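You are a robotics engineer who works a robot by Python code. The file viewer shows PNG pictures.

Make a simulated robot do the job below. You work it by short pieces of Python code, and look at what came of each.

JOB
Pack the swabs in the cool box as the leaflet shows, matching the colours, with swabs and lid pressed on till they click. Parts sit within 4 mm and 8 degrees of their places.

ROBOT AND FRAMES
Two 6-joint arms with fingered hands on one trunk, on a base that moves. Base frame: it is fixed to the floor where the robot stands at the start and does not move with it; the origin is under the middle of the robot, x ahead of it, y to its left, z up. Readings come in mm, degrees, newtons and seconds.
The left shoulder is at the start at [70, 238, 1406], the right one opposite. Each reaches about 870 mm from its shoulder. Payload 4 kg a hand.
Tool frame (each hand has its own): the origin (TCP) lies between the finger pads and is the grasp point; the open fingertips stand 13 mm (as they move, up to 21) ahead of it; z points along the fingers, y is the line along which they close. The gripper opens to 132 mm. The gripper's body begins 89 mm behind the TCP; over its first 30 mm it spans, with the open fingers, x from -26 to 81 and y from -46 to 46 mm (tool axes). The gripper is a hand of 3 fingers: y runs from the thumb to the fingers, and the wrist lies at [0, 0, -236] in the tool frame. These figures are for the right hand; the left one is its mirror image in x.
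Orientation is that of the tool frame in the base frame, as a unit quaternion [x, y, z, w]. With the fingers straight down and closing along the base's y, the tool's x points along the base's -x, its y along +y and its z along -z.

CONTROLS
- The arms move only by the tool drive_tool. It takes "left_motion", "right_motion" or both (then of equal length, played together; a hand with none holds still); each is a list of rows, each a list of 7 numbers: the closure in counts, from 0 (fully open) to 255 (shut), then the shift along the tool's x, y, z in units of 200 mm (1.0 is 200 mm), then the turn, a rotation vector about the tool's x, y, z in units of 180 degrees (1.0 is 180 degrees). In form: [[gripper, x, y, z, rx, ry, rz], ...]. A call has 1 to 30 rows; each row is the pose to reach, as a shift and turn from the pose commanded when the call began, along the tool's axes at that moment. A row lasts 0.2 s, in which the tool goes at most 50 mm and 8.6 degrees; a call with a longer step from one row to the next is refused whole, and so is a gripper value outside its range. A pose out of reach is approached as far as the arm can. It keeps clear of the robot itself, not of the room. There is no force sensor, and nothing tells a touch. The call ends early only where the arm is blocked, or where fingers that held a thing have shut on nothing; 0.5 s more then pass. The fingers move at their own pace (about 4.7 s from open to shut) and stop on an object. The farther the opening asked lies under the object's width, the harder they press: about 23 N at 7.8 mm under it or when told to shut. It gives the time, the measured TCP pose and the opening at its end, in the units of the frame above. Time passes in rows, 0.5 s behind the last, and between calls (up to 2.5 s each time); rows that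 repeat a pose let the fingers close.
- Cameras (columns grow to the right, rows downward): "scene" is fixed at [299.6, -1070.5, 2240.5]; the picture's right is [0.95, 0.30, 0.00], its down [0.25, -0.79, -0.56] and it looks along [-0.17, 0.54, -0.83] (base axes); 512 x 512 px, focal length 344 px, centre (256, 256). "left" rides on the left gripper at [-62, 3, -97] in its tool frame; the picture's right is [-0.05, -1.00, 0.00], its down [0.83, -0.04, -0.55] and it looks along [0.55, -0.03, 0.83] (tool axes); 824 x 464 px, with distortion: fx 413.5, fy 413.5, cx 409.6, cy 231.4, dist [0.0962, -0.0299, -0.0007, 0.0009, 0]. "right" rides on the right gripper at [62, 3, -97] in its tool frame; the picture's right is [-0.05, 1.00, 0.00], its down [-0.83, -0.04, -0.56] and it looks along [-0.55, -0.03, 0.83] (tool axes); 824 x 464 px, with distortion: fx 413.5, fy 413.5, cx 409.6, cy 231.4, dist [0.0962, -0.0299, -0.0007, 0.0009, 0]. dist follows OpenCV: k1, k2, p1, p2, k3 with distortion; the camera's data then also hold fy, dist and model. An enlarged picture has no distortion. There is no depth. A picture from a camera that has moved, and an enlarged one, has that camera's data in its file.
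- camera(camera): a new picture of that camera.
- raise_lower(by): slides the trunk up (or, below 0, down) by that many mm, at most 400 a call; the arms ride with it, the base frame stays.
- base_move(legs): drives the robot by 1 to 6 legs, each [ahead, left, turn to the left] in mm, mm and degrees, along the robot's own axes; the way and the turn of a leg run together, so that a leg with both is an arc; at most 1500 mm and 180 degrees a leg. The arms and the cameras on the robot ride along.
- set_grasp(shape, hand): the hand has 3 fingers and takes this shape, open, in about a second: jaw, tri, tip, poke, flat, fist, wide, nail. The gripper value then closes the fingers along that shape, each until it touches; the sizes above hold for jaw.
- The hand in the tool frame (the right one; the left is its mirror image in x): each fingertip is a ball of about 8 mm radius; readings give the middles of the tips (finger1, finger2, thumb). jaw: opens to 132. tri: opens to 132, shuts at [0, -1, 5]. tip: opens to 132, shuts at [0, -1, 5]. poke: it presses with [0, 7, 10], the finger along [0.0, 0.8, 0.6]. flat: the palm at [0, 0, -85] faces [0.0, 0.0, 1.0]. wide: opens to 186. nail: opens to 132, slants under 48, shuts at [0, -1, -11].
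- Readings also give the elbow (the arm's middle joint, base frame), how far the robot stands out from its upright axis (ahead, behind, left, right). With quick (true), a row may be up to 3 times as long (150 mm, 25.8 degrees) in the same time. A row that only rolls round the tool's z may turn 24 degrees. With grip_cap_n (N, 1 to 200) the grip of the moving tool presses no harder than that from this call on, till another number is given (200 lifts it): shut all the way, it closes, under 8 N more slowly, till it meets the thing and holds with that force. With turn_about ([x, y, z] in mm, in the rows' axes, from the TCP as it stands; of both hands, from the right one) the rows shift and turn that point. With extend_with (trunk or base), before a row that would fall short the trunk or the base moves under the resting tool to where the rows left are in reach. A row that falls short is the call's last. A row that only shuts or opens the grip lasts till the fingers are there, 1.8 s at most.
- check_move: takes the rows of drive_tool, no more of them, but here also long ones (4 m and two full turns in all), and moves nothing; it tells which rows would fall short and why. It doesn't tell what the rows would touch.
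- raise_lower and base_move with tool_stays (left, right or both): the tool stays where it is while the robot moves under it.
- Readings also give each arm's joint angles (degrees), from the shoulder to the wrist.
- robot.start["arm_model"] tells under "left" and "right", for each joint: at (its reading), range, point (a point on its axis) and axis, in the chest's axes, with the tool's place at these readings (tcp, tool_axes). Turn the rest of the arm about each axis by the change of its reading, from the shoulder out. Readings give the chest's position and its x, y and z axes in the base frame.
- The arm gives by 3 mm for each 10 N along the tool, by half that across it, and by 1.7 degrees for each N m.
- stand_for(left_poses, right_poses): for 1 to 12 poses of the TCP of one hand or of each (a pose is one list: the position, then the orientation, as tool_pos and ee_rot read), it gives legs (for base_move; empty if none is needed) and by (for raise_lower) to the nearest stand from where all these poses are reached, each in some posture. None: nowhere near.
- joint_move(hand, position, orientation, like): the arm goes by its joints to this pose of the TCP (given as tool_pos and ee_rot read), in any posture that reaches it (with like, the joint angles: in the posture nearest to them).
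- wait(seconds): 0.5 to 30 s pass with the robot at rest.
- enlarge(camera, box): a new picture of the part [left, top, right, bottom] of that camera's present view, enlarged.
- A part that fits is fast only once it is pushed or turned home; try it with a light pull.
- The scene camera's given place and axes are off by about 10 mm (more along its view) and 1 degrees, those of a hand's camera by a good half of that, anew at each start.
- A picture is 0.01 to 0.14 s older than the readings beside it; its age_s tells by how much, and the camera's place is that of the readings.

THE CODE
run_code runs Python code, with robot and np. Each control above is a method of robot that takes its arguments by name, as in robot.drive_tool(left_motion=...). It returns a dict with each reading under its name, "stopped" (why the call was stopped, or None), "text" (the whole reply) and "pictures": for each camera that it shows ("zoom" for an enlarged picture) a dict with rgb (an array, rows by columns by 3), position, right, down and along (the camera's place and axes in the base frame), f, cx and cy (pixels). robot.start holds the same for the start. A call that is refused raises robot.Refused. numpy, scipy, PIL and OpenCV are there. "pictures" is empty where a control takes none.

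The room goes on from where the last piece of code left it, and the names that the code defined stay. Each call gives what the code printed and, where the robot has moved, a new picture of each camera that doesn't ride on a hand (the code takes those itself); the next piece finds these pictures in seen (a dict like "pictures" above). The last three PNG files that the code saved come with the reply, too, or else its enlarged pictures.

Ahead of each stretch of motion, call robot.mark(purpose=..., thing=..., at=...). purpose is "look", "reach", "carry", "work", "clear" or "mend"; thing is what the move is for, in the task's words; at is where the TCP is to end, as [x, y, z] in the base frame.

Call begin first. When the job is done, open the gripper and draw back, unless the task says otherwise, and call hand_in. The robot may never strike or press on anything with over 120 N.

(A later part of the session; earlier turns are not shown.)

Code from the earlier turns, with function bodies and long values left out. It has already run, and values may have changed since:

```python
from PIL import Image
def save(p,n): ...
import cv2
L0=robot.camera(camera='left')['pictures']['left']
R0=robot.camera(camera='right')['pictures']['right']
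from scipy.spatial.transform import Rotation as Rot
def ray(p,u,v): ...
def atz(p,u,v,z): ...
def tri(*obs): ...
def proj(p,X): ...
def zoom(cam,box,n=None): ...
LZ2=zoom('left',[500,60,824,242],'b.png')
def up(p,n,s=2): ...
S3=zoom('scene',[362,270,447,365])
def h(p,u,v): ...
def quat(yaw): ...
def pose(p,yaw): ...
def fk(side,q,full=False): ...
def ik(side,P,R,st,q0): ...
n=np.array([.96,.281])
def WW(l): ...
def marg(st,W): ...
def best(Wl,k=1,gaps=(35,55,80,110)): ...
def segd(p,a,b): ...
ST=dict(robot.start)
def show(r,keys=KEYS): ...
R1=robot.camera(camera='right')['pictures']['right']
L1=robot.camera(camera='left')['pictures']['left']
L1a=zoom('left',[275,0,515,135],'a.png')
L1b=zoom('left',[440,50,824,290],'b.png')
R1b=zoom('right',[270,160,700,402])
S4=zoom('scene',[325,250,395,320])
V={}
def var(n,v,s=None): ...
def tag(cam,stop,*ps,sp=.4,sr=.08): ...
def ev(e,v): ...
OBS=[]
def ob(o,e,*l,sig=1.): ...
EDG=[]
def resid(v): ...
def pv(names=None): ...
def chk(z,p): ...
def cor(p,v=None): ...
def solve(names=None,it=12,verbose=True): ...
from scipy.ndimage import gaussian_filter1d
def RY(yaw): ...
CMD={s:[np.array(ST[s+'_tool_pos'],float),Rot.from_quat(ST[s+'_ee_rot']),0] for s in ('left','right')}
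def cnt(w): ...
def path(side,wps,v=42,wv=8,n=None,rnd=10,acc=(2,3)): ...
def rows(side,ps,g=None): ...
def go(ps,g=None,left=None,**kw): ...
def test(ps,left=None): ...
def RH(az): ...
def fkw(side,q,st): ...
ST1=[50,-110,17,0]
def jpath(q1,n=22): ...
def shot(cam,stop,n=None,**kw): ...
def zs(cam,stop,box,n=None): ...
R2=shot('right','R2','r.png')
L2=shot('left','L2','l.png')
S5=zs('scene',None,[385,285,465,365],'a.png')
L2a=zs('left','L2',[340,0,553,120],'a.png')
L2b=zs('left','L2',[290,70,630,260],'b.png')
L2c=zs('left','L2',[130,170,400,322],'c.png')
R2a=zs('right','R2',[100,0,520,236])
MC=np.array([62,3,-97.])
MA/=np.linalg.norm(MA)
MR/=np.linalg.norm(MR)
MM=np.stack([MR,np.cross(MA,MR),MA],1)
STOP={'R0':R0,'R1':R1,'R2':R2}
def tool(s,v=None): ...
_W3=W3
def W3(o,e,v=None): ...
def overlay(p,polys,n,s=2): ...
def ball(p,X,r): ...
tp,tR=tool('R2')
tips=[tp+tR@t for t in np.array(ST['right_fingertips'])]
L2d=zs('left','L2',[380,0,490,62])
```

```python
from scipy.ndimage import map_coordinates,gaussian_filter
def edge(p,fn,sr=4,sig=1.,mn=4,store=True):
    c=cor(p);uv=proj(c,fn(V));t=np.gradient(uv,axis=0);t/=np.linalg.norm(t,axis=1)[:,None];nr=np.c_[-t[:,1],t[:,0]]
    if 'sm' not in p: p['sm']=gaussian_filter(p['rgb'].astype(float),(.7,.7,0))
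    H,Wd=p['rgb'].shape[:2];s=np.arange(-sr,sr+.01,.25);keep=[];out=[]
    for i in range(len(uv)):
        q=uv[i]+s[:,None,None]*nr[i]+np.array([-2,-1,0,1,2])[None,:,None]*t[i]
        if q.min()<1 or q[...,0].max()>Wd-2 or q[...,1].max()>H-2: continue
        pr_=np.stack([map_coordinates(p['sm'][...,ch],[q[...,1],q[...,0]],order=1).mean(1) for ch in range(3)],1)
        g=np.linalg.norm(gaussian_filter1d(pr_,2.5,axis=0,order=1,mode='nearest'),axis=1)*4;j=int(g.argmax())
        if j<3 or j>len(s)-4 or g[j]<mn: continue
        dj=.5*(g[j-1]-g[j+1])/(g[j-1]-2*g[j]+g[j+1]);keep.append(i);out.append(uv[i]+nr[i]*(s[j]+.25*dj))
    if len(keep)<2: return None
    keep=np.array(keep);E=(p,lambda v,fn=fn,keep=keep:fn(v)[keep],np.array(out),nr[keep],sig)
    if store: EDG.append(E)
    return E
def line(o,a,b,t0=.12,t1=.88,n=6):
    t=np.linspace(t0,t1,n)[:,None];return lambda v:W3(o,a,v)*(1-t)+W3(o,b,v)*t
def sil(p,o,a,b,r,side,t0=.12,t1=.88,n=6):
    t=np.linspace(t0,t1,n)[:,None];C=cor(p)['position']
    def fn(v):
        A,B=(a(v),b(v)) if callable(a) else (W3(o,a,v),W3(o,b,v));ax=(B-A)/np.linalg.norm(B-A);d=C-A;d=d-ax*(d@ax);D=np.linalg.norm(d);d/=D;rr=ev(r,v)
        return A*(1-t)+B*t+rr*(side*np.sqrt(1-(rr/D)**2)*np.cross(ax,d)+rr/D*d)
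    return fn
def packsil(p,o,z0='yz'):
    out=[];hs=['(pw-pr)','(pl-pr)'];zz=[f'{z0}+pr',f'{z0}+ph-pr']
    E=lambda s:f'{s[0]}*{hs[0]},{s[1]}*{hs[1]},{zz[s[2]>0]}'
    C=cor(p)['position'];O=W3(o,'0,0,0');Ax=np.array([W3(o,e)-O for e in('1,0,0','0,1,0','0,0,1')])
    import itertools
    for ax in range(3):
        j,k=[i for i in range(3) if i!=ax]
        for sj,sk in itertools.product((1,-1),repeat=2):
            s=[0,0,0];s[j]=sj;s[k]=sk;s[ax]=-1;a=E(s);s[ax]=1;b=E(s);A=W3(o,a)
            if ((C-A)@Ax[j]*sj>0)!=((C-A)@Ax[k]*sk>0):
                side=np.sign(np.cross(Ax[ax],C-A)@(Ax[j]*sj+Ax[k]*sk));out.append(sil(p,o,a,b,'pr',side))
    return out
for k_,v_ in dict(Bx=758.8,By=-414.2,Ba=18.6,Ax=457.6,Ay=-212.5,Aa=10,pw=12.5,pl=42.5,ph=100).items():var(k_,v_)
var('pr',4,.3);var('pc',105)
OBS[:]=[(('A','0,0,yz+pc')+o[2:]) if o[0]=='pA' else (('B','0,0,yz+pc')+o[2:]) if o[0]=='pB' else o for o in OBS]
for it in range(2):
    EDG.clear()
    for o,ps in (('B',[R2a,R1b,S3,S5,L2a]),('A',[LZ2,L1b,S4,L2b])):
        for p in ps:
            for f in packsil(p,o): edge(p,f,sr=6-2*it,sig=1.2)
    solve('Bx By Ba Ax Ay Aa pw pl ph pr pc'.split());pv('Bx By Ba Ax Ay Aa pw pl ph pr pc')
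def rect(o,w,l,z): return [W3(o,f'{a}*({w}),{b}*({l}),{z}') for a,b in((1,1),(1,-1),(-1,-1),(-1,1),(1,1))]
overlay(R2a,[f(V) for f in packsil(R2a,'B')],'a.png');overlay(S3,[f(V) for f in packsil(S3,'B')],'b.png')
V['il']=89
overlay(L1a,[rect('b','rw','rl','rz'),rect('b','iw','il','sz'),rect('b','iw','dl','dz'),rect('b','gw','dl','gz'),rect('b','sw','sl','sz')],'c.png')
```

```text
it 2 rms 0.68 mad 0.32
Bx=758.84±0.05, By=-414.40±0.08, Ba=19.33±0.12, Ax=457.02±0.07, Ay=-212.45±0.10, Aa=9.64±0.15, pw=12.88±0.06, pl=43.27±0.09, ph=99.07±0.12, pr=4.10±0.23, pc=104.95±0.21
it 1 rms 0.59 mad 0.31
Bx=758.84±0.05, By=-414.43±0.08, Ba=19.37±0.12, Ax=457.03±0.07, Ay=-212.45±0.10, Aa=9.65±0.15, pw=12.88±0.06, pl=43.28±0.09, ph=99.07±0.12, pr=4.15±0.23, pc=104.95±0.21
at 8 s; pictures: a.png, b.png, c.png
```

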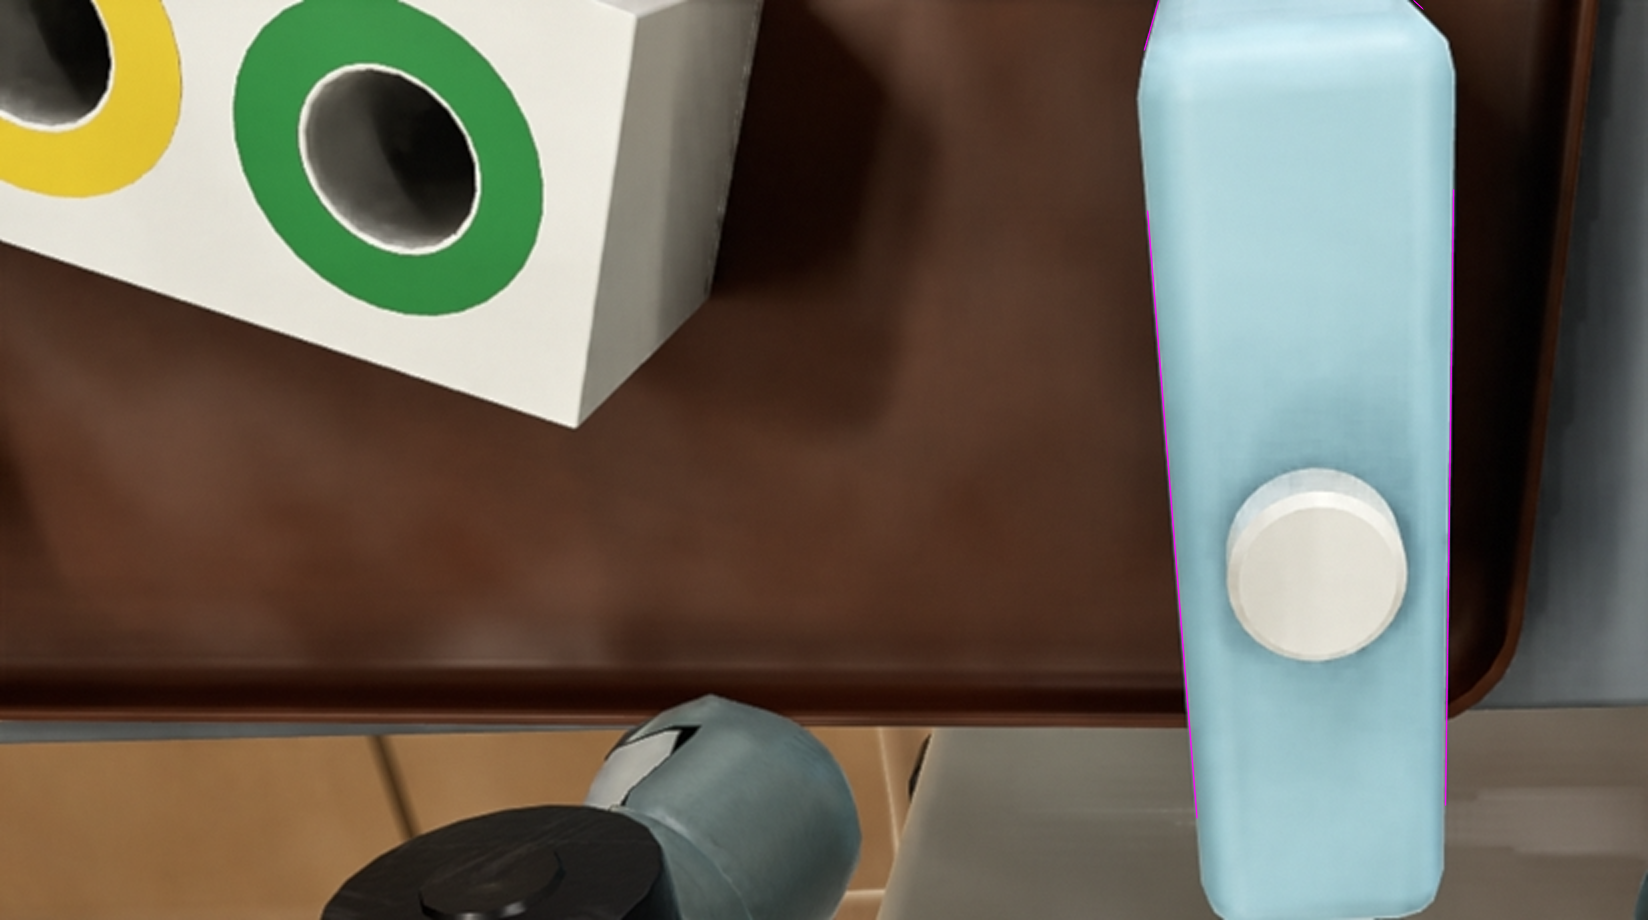

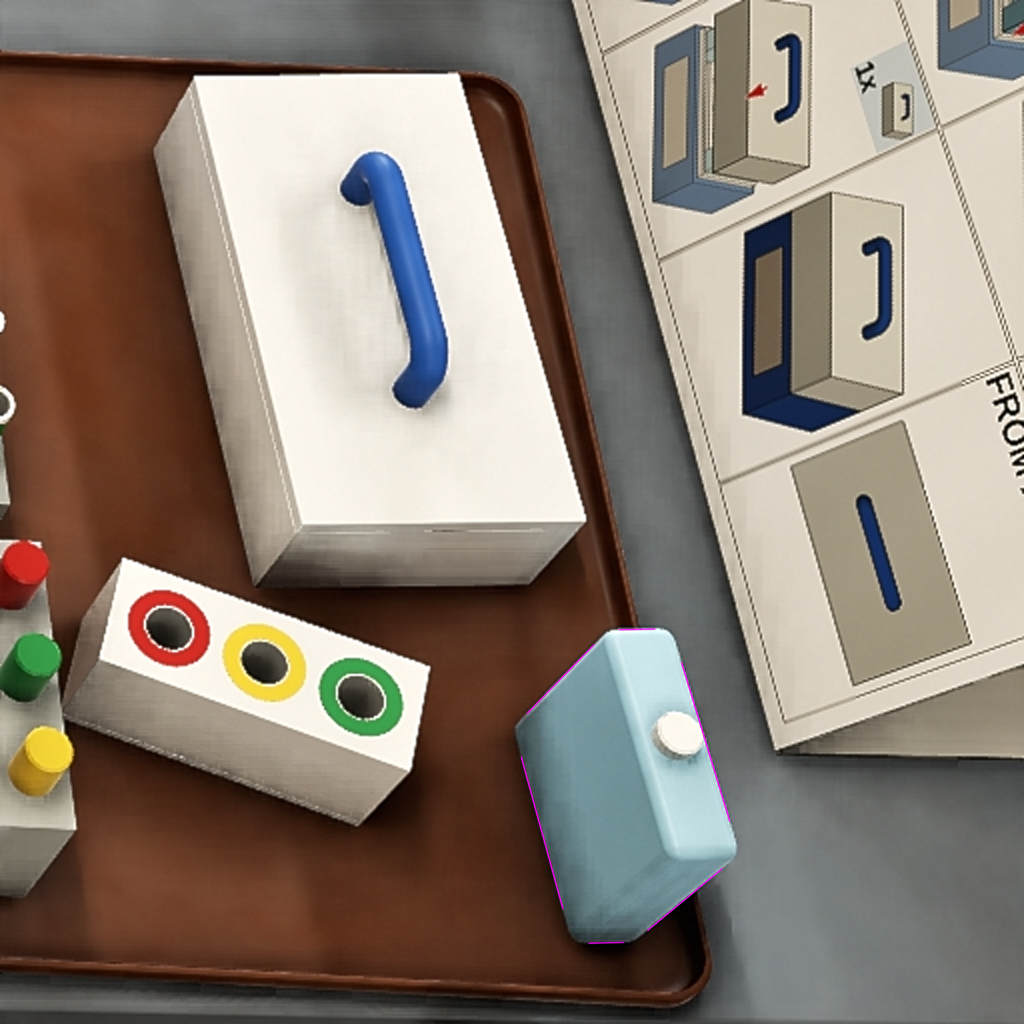

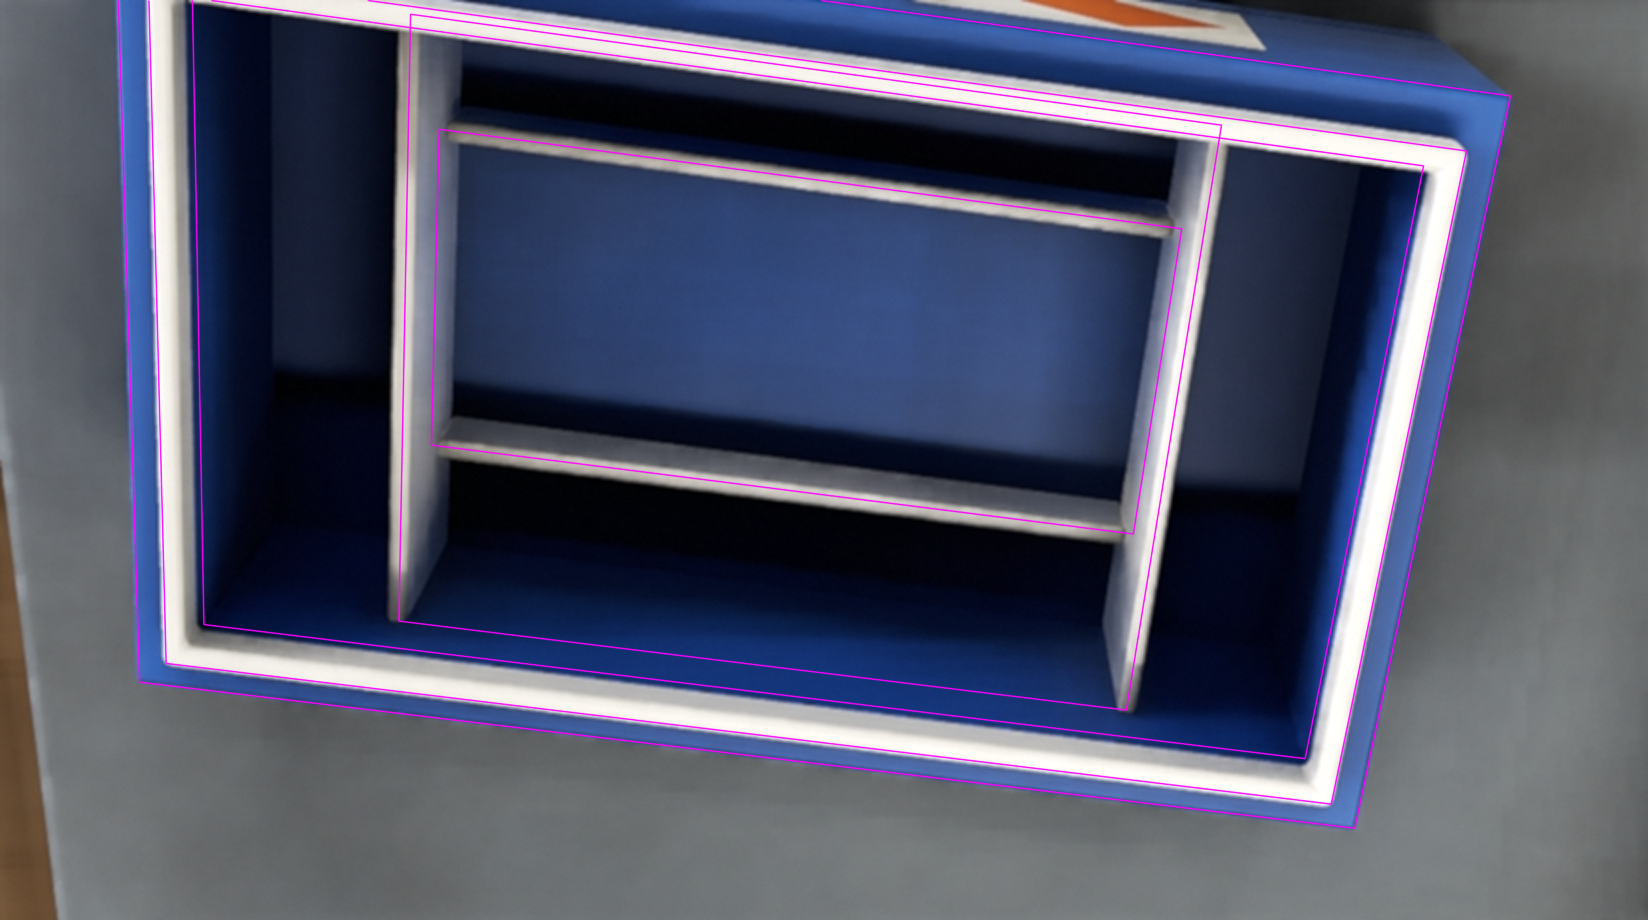

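```python
def rebase(stop):
    p,R=tool(stop);m=np.array(ST['right_tool_pos'])
    print('rebase',p-CMD['right'][0],np.degrees((Rot.from_matrix(R)*CMD['right'][1].inv()).as_rotvec()),'reading-BA',m-p)
    CMD['right'][0]=p;CMD['right'][1]=Rot.from_matrix(R)
def hold(n=1): return [(CMD['right'][0].copy(),CMD['right'][1])]*n
def rshot(stop,n=None,**kw):
    p=shot('right',stop,n,sp=.6,sr=.1);STOP[stop]=p;p['tips']=np.array(ST['right_fingertips']);p['tp']=np.array(ST['right_tool_pos']);return p
rebase('R2')
Rg=RY(109.4);G=np.array([758.85,-414.4,957.5])+Rg.apply([0,.6,0])
ps=path('right',[(G,Rg)],v=18)
robot.mark(purpose='reach',thing='far cool pack',at=G.tolist())
g=list(np.linspace(cnt(54),cnt(42),len(ps)).round())+[255]
r=go(ps+[ps[-1]],g)
R3=rshot('R3','r.png');L3=zs('left','L2',[360,30,520,120],'l.png')
```

```text
rebase [-2.29  0.67  1.99] [ 0.28 -0.21 -0.13] reading-BA [-0.81  0.23 -0.69]
t 10.7 n 7 stopped None | cmd [ 759.42 -414.2   957.5 ] meas-cmd [-0.42  0.3   0.1 ] rot err [-0.23 -0.12  0.14] | w 21.4 [[11.8, 17.9, 5.0], [-12.3, 18.0, 5.2], [-0.5, -19.2, 4.2]] 
   q [ 44.9  26.8   0.   41.9  18.4 -89.9 -22.1] chest [  52.5 -110.4 1405.1]
at 11 s; pictures: scene, r.png, l.png
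```

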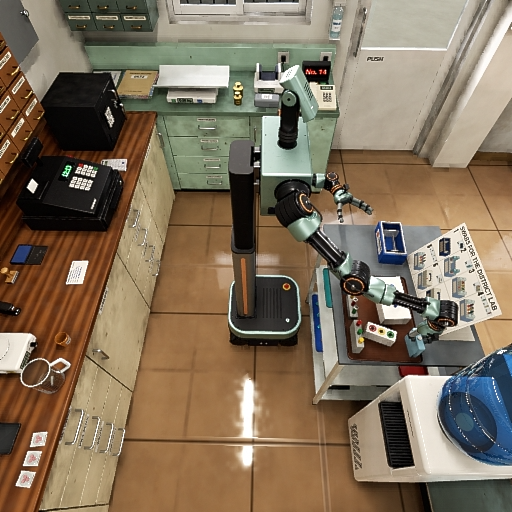

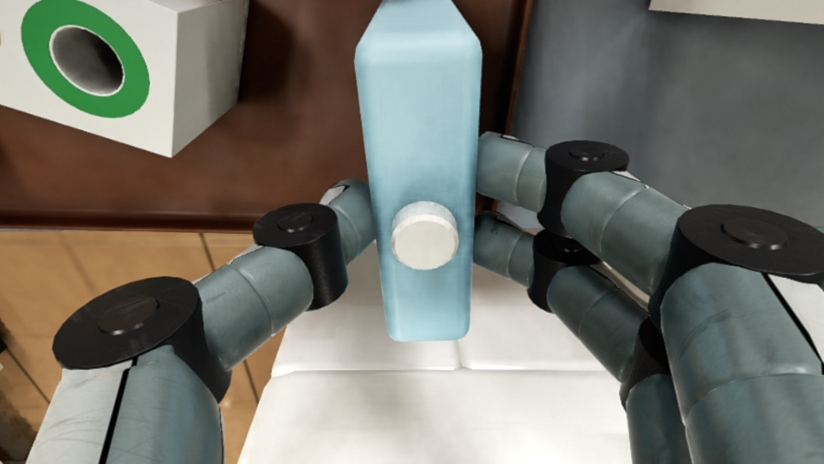

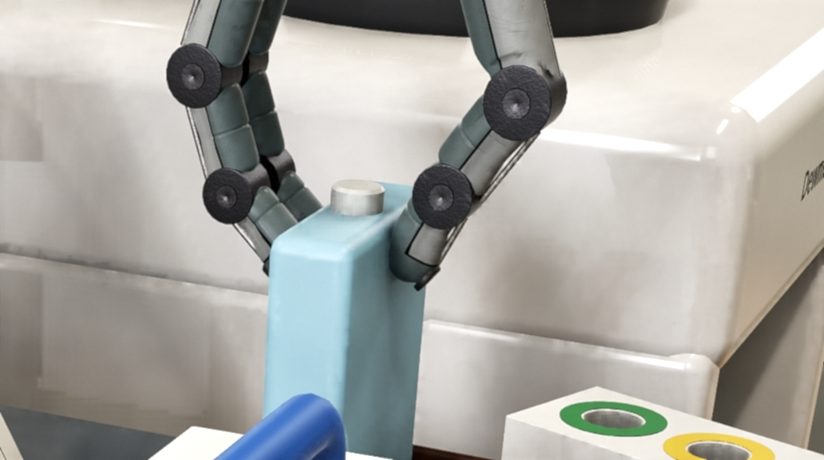

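```python
Rp=RY(180+V['ba']);T=W3('b','0,-75.6,1048')+Rp.apply([0,.6,0]);print(T)
G=CMD['right'][0]
ps=path('right',[([G[0],G[1],1000],None,30),([735,-370,1078],RY(125)),([T[0]+12,T[1]-45,1078],RY(189)),(T,Rp,30)],rnd=14)
print(len(ps));test(ps+[(T-[0,0,z],Rp) for z in (30,60,88)])
q=ST['right_joint angles']
for p_,r_ in ps[::2]+[(T-[0,0,z],Rp) for z in (0,88)]:
    q,e=ik('right',p_,r_.as_matrix(),ST1,q);print(p_,q,e)
```

```text
[ 635.01    2.34 1048.  ]
16
right hand would fall short: row 6, 7, 8, 9, 10, 11, 12, 13, 14, 15, 16, 17, 18, 19 (row 6: joint 5 at its end (1 is at the shoulder); short by 21.0 mm and 4.0 degrees; no clear posture reaches the last pose from here; it does with the base 0.0 mm ahead and 100.0 to the left; it does with the tool turned by [15.0, 3.0, 0.0] degrees about the base axes; with extend_with the robot looks for a place from which the rows are in reach)
right fingertips at the last pose, as now bent (base frame): [[619.0, 17.0, 953.0], [642.0, 23.0, 953.0], [639.0, -16.0, 954.0]]
[ 759.4  -414.17  965.03] [ 45.7  26.7   0.   41.3  18.4 -90.4 -22.2] 0.0
[ 752.58 -401.82 1020.96] [  43.5   27.9    0.    55.    20.3 -101.6  -22.6] 0.0
[ 730.81 -353.09 1075.75] [  41.8   25.2    0.    70.5   20.4 -113.9  -30. ] 0.0
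[ 708.93 -273.   1078.  ] [  38.9   16.2    0.    78.1   15.2 -115.   -40.2] 14.6
[ 687.05 -191.6  1078.  ] [  38.2    4.1    0.    80.6    4.2 -115.   -53.4] 23.4
[ 665.17 -110.21 1078.  ] [  39.3   -8.7    0.    78.7   -8.2 -115.   -67.1] 19.4
[ 645.12  -35.53 1071.25] [  41.7  -17.9    0.    72.7  -14.6 -115.   -76.5] 1.7
[ 636.1    -1.73 1050.72] [  41.8  -21.3    0.    67.4  -16.6 -110.5  -76.9] 0.0
[ 635.01    2.34 1048.  ] [  41.9  -21.7    0.    66.6  -16.9 -109.9  -76.8] 0.0
[635.01   2.34 960.  ] [ 38.9 -19.6   0.   56.1 -15.1 -96.5 -74.9] 0.0
at 11 s; pictures: scene
```

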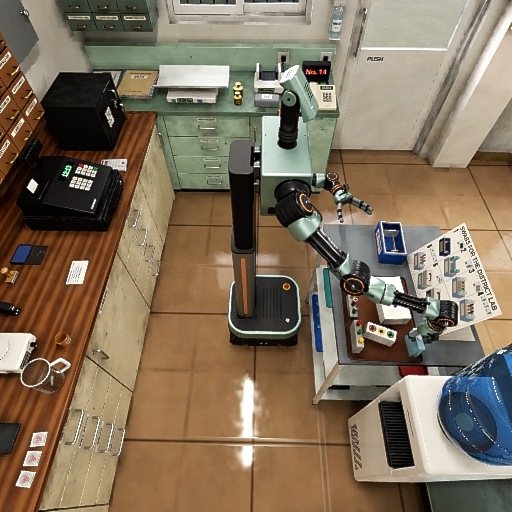

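```python
CUR=[50,-110,17,0]
def eqv(st,ps):
    Rd=Rot.from_euler('z',CUR[2]-st[2],degrees=True)
    return [(Rd.apply(np.array(p,float)-[st[0],st[1],st[3]])+[CUR[0],CUR[1],CUR[3]],Rd*r) for p,r in ps]
def test_at(st,ps):
    return robot.check_move(right_motion=rows('right',eqv(st,ps)))['text'].split('\n')[0][:230]
Rb_=RY(102.8)
allp=[([700,-250,1078],RY(150)),(W3('b','0,-75.6,1078'),Rp),(W3('b','0,-75.6,960'),Rp),([457,-212,1020],RY(100)),([457,-212,957],RY(100)),([457,-212,1000],RY(100)),([540,-30,1078],RY(150)),(W3('b','0,75.6,1075'),Rp),(W3('b','0,75.6,960'),Rp),
 ([625,-411,920],RY(176)),([625,-411,1040],RY(176)),(W3('b','0,0,925'),Rb_),(W3('b','0,36,940'),Rb_),(W3('b','0,36,1060'),Rb_),([489,-279,940],RY(105)),([489,-279,1050],RY(105)),([508,-349,1030],RY(105)),([527,-419,1060],RY(105)),([545,-488,1060],RY(105)),([545,-488,955],RY(105)),([651,-239,1075],RY(109))]
for st in ([10,42,17,30],[5,55,18,30],[0,65,19,30],[-5,80,17,30],[5,50,21,30],[-10,90,19,30]):
    d,s,w=marg(st,WW([p for p,_ in allp]));print(st,d.max().round(),s.min().round(2),s.max().round(2),w.max().round());print('  ',test_at(st,allp[:11]));print('  ',test_at(st,allp[10:]))
```

```text
[10, 42, 17, 30] 606.0 -0.33 0.98 127.0
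   right hand would fall short: row 2, 7, 8, 9, 10 (row 2: joint 5 at its end (1 is at the shoulder); short by 108.0 mm and 18.0 degrees; another posture of the arm reaches the last pose; with extend_with the robot looks for a place 
   right hand would fall short: row 4, 7, 8, 9, 10 (row 4: the arm would meet the robot's body; short by 48.0 mm and 0.0 degrees; another posture of the arm reaches the last pose; with extend_with the robot looks for a place from whi
[5, 55, 18, 30] 614.0 -0.29 1.0 127.0
   right hand would fall short: row 2, 7, 8, 9 (row 2: joint 5 at its end (1 is at the shoulder); short by 98.0 mm and 16.0 degrees; another posture of the arm reaches the last pose; with extend_with the robot looks for a place from 
   right hand would fall short: row 5, 6, 7, 8, 9, 10 (row 5: joint 5 at its end (1 is at the shoulder); short by 308.0 mm and 1.0 degrees; another posture of the arm reaches the last pose; with extend_with the robot looks for a plac
[0, 65, 19, 30] 620.0 -0.25 1.01 127.0
   right hand would fall short: row 2, 7, 8, 9 (row 2: joint 5 at its end (1 is at the shoulder); short by 88.0 mm and 14.0 degrees; another posture of the arm reaches the last pose; with extend_with the robot looks for a place from 
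   right hand would fall short: row 5, 6, 7, 8, 9, 10 (row 5: joint 5 at its end (1 is at the shoulder); short by 320.0 mm and 1.0 degrees; another posture of the arm reaches the last pose; with extend_with the robot looks for a plac
[-5, 80, 17, 30] 634.0 -0.26 0.96 126.0
   right hand would fall short: row 2, 7, 8, 9 (row 2: joint 5 at its end (1 is at the shoulder); short by 44.0 mm and 7.0 degrees; another posture of the arm reaches the last pose; with extend_with the robot looks for a place from w
   right hand would fall short: row 6, 7, 8, 9, 10 (row 6: the arm can't take that pose from this posture; short by 11.0 mm and 0.0 degrees; another posture of the arm reaches the last pose; with extend_with the robot looks for a pla
[5, 50, 21, 30] 606.0 -0.25 1.06 128.0
   right hand would fall short: row 2, 7, 8, 9 (row 2: joint 5 at its end (1 is at the shoulder); short by 109.0 mm and 18.0 degrees; another posture of the arm reaches the last pose; with extend_with the robot looks for a place from
   right hand would fall short: row 5, 6, 7, 8, 9, 10, 11 (row 5: joint 5 at its end (1 is at the shoulder); short by 354.0 mm and 2.0 degrees; another posture of the arm reaches the last pose; with extend_with the robot looks for a 
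[-10, 90, 19, 30] 639.0 -0.2 0.99 126.0
   right hand would fall short: row 2, 7, 8, 9 (row 2: joint 5 at its end (1 is at the shoulder); short by 45.0 mm and 7.0 degrees; another posture of the arm reaches the last pose; with extend_with the robot looks for a place from w
   right hand would fall short: row 6, 7, 8, 9, 10 (row 6: the arm can't take that pose from this posture; short by 45.0 mm and 0.0 degrees; another posture of the arm reaches the last pose; with extend_with the robot looks for a pla
at 11 s; pictures: scene
```

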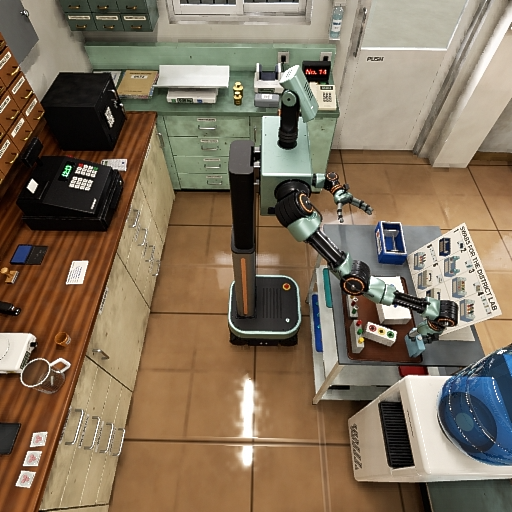

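```python
a=np.radians(17);Rb=Rot.from_euler('z',17,degrees=True);sh=np.array([50,-110,1405])+Rb.apply([70,-238,0])
for rad,z in [(560,900),(560,960),(560,1020),(530,880),(530,940),(530,1000),(500,880),(500,950),(590,960),(590,1020)]:
    azs=list(range(-20,26,2))
    ps=[(np.r_[(sh+rad*Rb.apply([np.cos(np.radians(t)),np.sin(np.radians(t)),0]))[:2],z],RY(120)) for t in azs]
    t=robot.check_move(right_motion=rows('right',ps))['text'].split('\n')[0]
    import re;m=re.search(r'\(row (\d+): ([^;]*)',t)
    if m:
        i=int(m.group(1))-1;d,s,w=marg(CUR,WW([ps[i-1][0],ps[i][0]]));print(rad,z,azs[i],d,s,w,m.group(2))
    else: print(rad,z,t)
```

```text
560 900 20 [621.26 621.26] [-0.29 -0.32] [83.01 82.92] the arm would meet the robot's body
560 960 18 [597.73 597.73] [-0.28 -0.31] [95.33 95.2 ] the arm would meet the robot's body
560 1020 16 [579.48 579.48] [-0.26 -0.29] [105.19 105.05] the arm would meet the robot's body
530 880 16 [603.67 603.67] [-0.22 -0.26] [85.7  85.58] the arm would meet the robot's body
530 940 14 [577.36 577.36] [-0.21 -0.25] [97.2  97.04] the arm would meet the robot's body
530 1000 14 [556.29 556.29] [-0.23 -0.26] [106.93 106.73] the arm would meet the robot's body
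500 880 14 [577.51 577.51] [-0.2  -0.23] [90.46 90.28] the arm would meet the robot's body
500 950 12 [545.86 545.86] [-0.19 -0.22] [102.89 102.68] the arm would meet the robot's body
590 960 20 [625.92 625.92] [-0.3  -0.33] [87.37 87.31] the arm would meet the robot's body
590 1020 20 [608.52 608.52] [-0.31 -0.35] [98.78 98.69] the arm would meet the robot's body
at 11 s; pictures: scene
```

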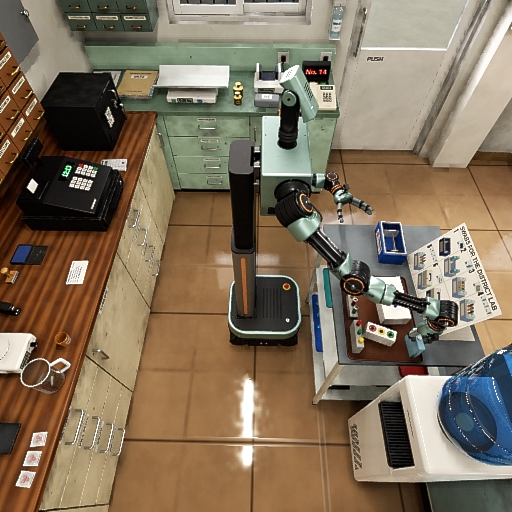

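```python
def marg2(st,W):
    a=np.radians(st[2]);Rb=np.array([[np.cos(a),-np.sin(a),0],[np.sin(a),np.cos(a),0],[0,0,1]])
    sh=np.array([st[0],st[1],1405+st[3]])+Rb@[70,-238,0]
    v=(W-sh)@Rb;d=np.linalg.norm(v,axis=1);L1,L2=322.,317.
    ce=np.clip((d*d-L1*L1-L2*L2)/(2*L1*L2),-1,1);e=np.arccos(ce);al=L1+L2*ce;pe=L2*np.sin(e)
    s=-v[:,1]/al;c=np.sqrt(1-np.clip(s,-1,1)**2);q1=np.arctan2(v[:,0],-v[:,2])-np.arctan2(pe,al*c);e2=e+np.radians(5.4)
    w=90+np.degrees(np.arcsin(-np.cos(e2)*c*np.cos(q1)+np.sin(e2)*np.sin(q1)))
    return np.c_[(636-d)/20,(s+.19+.0048*(np.minimum(np.degrees(q1),60)-35))/.04,(.995-s)/.04,(115-w)/3]
B_=lambda e:list(W3('b',e))
PH=dict(F=[B_('0,75.6,1050'),B_('0,75.6,960')],
 A=[[457,-212,957],[457,-212,1010],[560,-120,1030],B_('0,-75.6,1050'),B_('0,-75.6,960')],
 K=[[625,-411,922],[625,-411,1030],[650,-200,1035],B_('0,0,1040'),B_('0,0,930')],
 T=[[489,-279,942],[508,-349,942],[508,-349,1000],[489,-279,1000],[580,-180,1020],B_('0,-75,1055'),B_('0,36,1040'),B_('0,36,945')],
 S=[[545,-488,958],[545,-488,1040],[527,-419,1040],[590,-200,1045],B_('0,-75,1070'),B_('0,36,1060'),B_('0,36,965')],
 L=[[651,-239,962],[651,-239,1030],[660,-150,1080],B_('0,0,1080'),B_('0,0,1025')])
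PW={k:WW(v) for k,v in PH.items()};allW=np.concatenate(list(PW.values()));ix=np.cumsum([0]+[len(v) for v in PW.values()])
res=[];bys=np.arange(-10,86,10)
for hd in range(9,30,2):
    a=np.radians(hd-16.3);sup=165*abs(np.cos(a))+140*abs(np.sin(a))+70
    for gap in (40,55,70,85,100):
        for t in range(-40,161,10):
            c=n*(314-sup-gap)+t*np.array([-n[1],n[0]])
            M=np.array([np.minimum.reduceat(marg2([*c,hd,by],allW).min(1),ix[:-1]) for by in bys])
            res.append((c.round(),hd,gap,M))
def rep(key,k=5):
    for c,hd,gap,M in sorted(res,key=lambda r:-key(r[3]))[:k]: print(round(key(M),2),c,hd,gap,M.max(0),bys[M.argmax(0)],'one by',bys[M[:,1:].min(1).argmax()],M[M[:,1:].min(1).argmax()])
print('all, trunk free');rep(lambda M:M.max(0).min())
print('no F, trunk free');rep(lambda M:M.max(0)[1:].min())
print('no F, one trunk');rep(lambda M:M[:,1:].min(1).max())
print('F+A');rep(lambda M:M[:,:2].min(1).max())
```

```text
all, trunk free
1.15 [-27.  34.] 21 85 [1.38 1.57 1.22 1.18 1.15 1.98] [-10  60   0  20  40  60] one by 40 [0.63 0.53 0.36 0.89 1.15 1.35]
1.04 [-25.  24.] 21 85 [1.04 1.48 1.39 1.13 1.12 2.15] [-10  70   0  20  40  60] one by 50 [0.29 0.89 0.42 0.57 0.99 1.66]
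1.03 [-17.  37.] 23 70 [1.5  2.13 1.31 1.52 1.03 2.21] [10 70 20 50 80 80] one by 60 [1.07 1.62 0.39 1.29 0.3  1.56]
1.03 [-32.  32.] 23 85 [1.7  1.79 1.24 1.3  1.03 2.07] [-10  60   0  30  60  60] one by 40 [0.84 0.77 0.38 1.09 0.38 1.34]
1.01 [-30.  43.] 21 85 [1.67 1.73 1.01 1.2  1.2  1.97] [-10  60 -10  30  50  50] one by 30 [0.96 0.2  0.28 1.2  0.9  1.01]
no F, trunk free
1.29 [-13.  38.] 21 70 [0.64 1.92 1.29 1.45 1.33 2.23] [70 80 10 40 70 70] one by 50 [0.59 0.83 0.61 1.33 0.69 1.26]
1.22 [-10.  28.] 21 70 [0.32 1.91 1.6  1.44 1.22 2.3 ] [70 80 20 40 70 80] one by 60 [0.28 1.18 0.67 0.99 1.01 1.58]
1.19 [-16.  47.] 21 70 [0.99 2.06 1.19 1.45 1.43 2.17] [-10  70  10  40  70  70] one by 40 [0.93 0.51 0.53 1.45 0.43 0.72]
1.17 [-12.  49.] 19 70 [0.21 1.84 1.17 1.46 1.46 2.08] [80 70 10 40 60 70] one by 50 [0.09 0.79 0.28 1.24 1.35 1.39]
1.15 [-27.  34.] 21 85 [1.38 1.57 1.22 1.18 1.15 1.98] [-10  60   0  20  40  60] one by 40 [0.63 0.53 0.36 0.89 1.15 1.35]
no F, one trunk
0.88 [-7. 19.] 21 70 [0.07 1.88 1.75 1.18 1.1  2.42] [80 80 20 40 70 80] one by 60 [-0.03  1.02  0.96  0.88  0.99  1.43]
0.76 [-5.  9.] 21 70 [-0.21  1.85  1.59  0.83  0.83  2.13] [80 80 30 50 70 80] one by 60 [-0.33  0.87  0.9   0.76  0.81  1.29]
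0.67 [-10.  28.] 21 70 [0.32 1.91 1.6  1.44 1.22 2.3 ] [70 80 20 40 70 80] one by 60 [0.28 1.18 0.67 0.99 1.01 1.58]
0.64 [-6. 30.] 19 70 [-0.42  1.74  1.57  0.73  0.73  2.06] [80 80 20 60 80 80] one by 60 [-0.53  1.    0.64  0.73  0.68  1.56]
0.63 [ 4. 32.] 21 55 [-0.4   2.06  1.7   0.97  0.92  2.09] [80 80 30 80 80 80] one by 80 [-0.4   2.06  0.63  0.97  0.92  2.09]
F+A
2.66 [ -9. 164.] 17 40 [ 2.66  2.75 -1.34  2.5  -0.82  0.6 ] [ 70  70 -10  70  20  70] one by 20 [ 0.23  0.35 -1.9   0.1  -0.82 -1.51]
2.63 [ -8. 144.] 19 40 [ 2.71  2.79 -0.78  2.37 -0.39  0.96] [70 80  0 80 30 80] one by 30 [ 0.66  0.59 -1.38  0.34 -0.39 -1.2 ]
2.59 [-10. 133.] 21 40 [ 2.59  2.66 -0.62  2.1  -0.04  1.16] [80 80 10 80 40 80] one by 40 [ 1.04  0.29 -1.24  0.42 -0.04 -0.85]
2.58 [-14. 163.] 19 40 [ 2.59  2.63 -1.34  2.46 -0.86  0.66] [ 70  80 -10  70  20  70] one by 20 [ 0.04 -0.37 -1.9   0.1  -0.86 -1.61]
2.56 [-11. 153.] 19 40 [ 2.65  2.71 -1.15  2.43 -0.63  0.8 ] [70 80  0 70 30 70] one by 20 [ 0.1  -0.17 -1.54 -0.03 -0.74 -1.65]
at 11 s; pictures: none, as the robot has not moved
```

```python
ST2=[-18,38,21.5,45]
TF=W3('b','0,75.6,1062')+Rp.apply([0,.6,0])
robot.mark(purpose='carry',thing='far cool pack',at=TF.tolist())
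r=robot.raise_lower(by=45);show(r,['stopped','right_tool_pos','right_width','chest position']);CUR[3]=45
for s_ in CMD: CMD[s_][0]=CMD[s_][0]+[0,0,45]
E_=eqv(ST2,[(TF,Rp)])[0]
ps=path('right',[([757,-385,1055],RY(120)),([738,-230,1062],RY(155)),E_],rnd=16)
t=robot.check_move(right_motion=rows('right',ps))['text'];print(t)
if t.startswith('every row'):
    r=go(ps)
    R4=rshot('R4','r.png');L4=shot('left','L4','l.png',sp=.6,sr=.1)
```

```text
stopped None
right_tool_pos [759.3, -413.1, 1002.4]
right_width 21.4
chest position [54.3, -109.0, 1450.1]
every row is in reach
right fingertips at the last pose, as now bent (base frame): [[661.0, -31.0, 1056.0], [684.0, -27.0, 1056.0], [678.0, -66.0, 1057.0]]
t 14.9 n 13 stopped None | cmd [ 676.31  -47.18 1062.  ] meas-cmd [-1.31  2.18 -0.8 ] rot err [-0.34 -0.02 -0.18] | w 21.4 [[11.8, 17.9, 5.0], [-12.3, 18.0, 5.2], [-0.5, -19.2, 4.2]] 
   q [  43.3  -13.6    0.    61.4  -10.6 -105.2  -74.6] chest [  51.1 -108.7 1450.4]
at 15 s; pictures: scene, r.png, l.png
```

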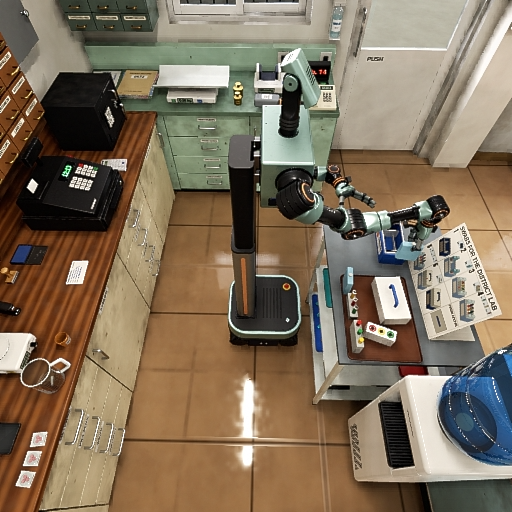

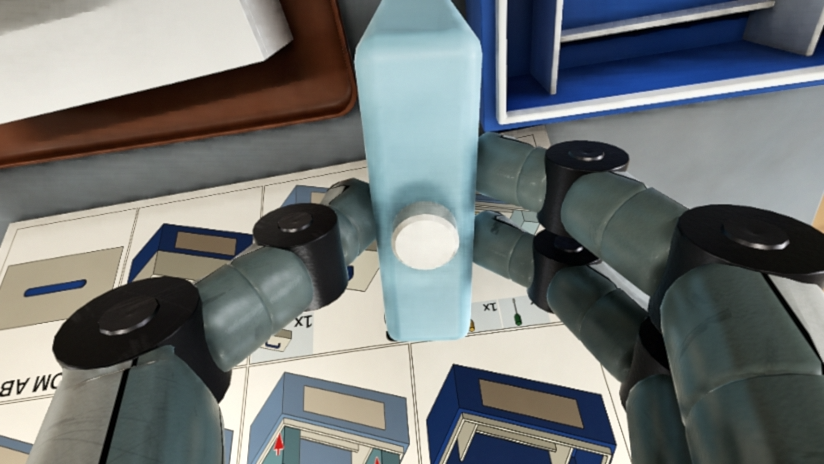

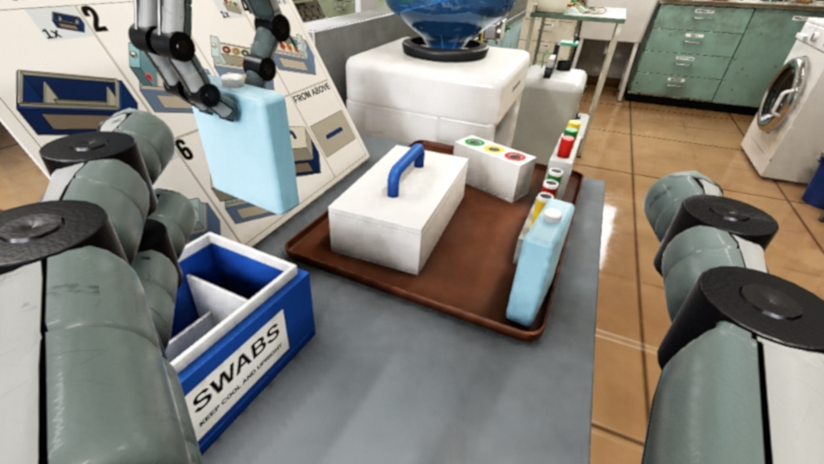

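```python
R4a=zs('right','R4',[470,0,824,199]);L4a=zs('left','L4',[130,60,610,330])
r=robot.base_move(legs=[[-15.4,162.1,4.5]]);show(r);CUR[:]=ST2
R5=rshot('R5','r.png');L5=shot('left','L5','l.png',sp=.6,sr=.1)
S6=zs('scene',None,[355,190,435,270],'a.png')
```

```text
stopped None
time_s 16.9
left_tool_pos [334.5, 227.6, 1105.4]
left_ee_rot [0.275, 0.65, -0.274, 0.653]
right_tool_pos [599.4, 152.9, 1061.3]
right_ee_rot [-0.11, 0.994, -0.004, -0.001]
right_width 21.4
right_fingertips [[11.8, 17.9, 5.0], [-12.3, 18.0, 5.2], [-0.5, -19.2, 4.2]]
right_joint angles [43.2, -13.7, 0.0, 61.4, -10.6, -105.2, -74.5]
left_joint angles [-20.0, 5.5, 0.0, 109.0, 95.9, -65.4, -1.6]
right_elbow [324.1, -1.1, 1243.9]
robot x, y, heading [-16.2, 37.7, 21.5]
chest position [-17.4, 42.7, 1449.4]
at 17 s; pictures: scene, r.png, l.png, a.png
```

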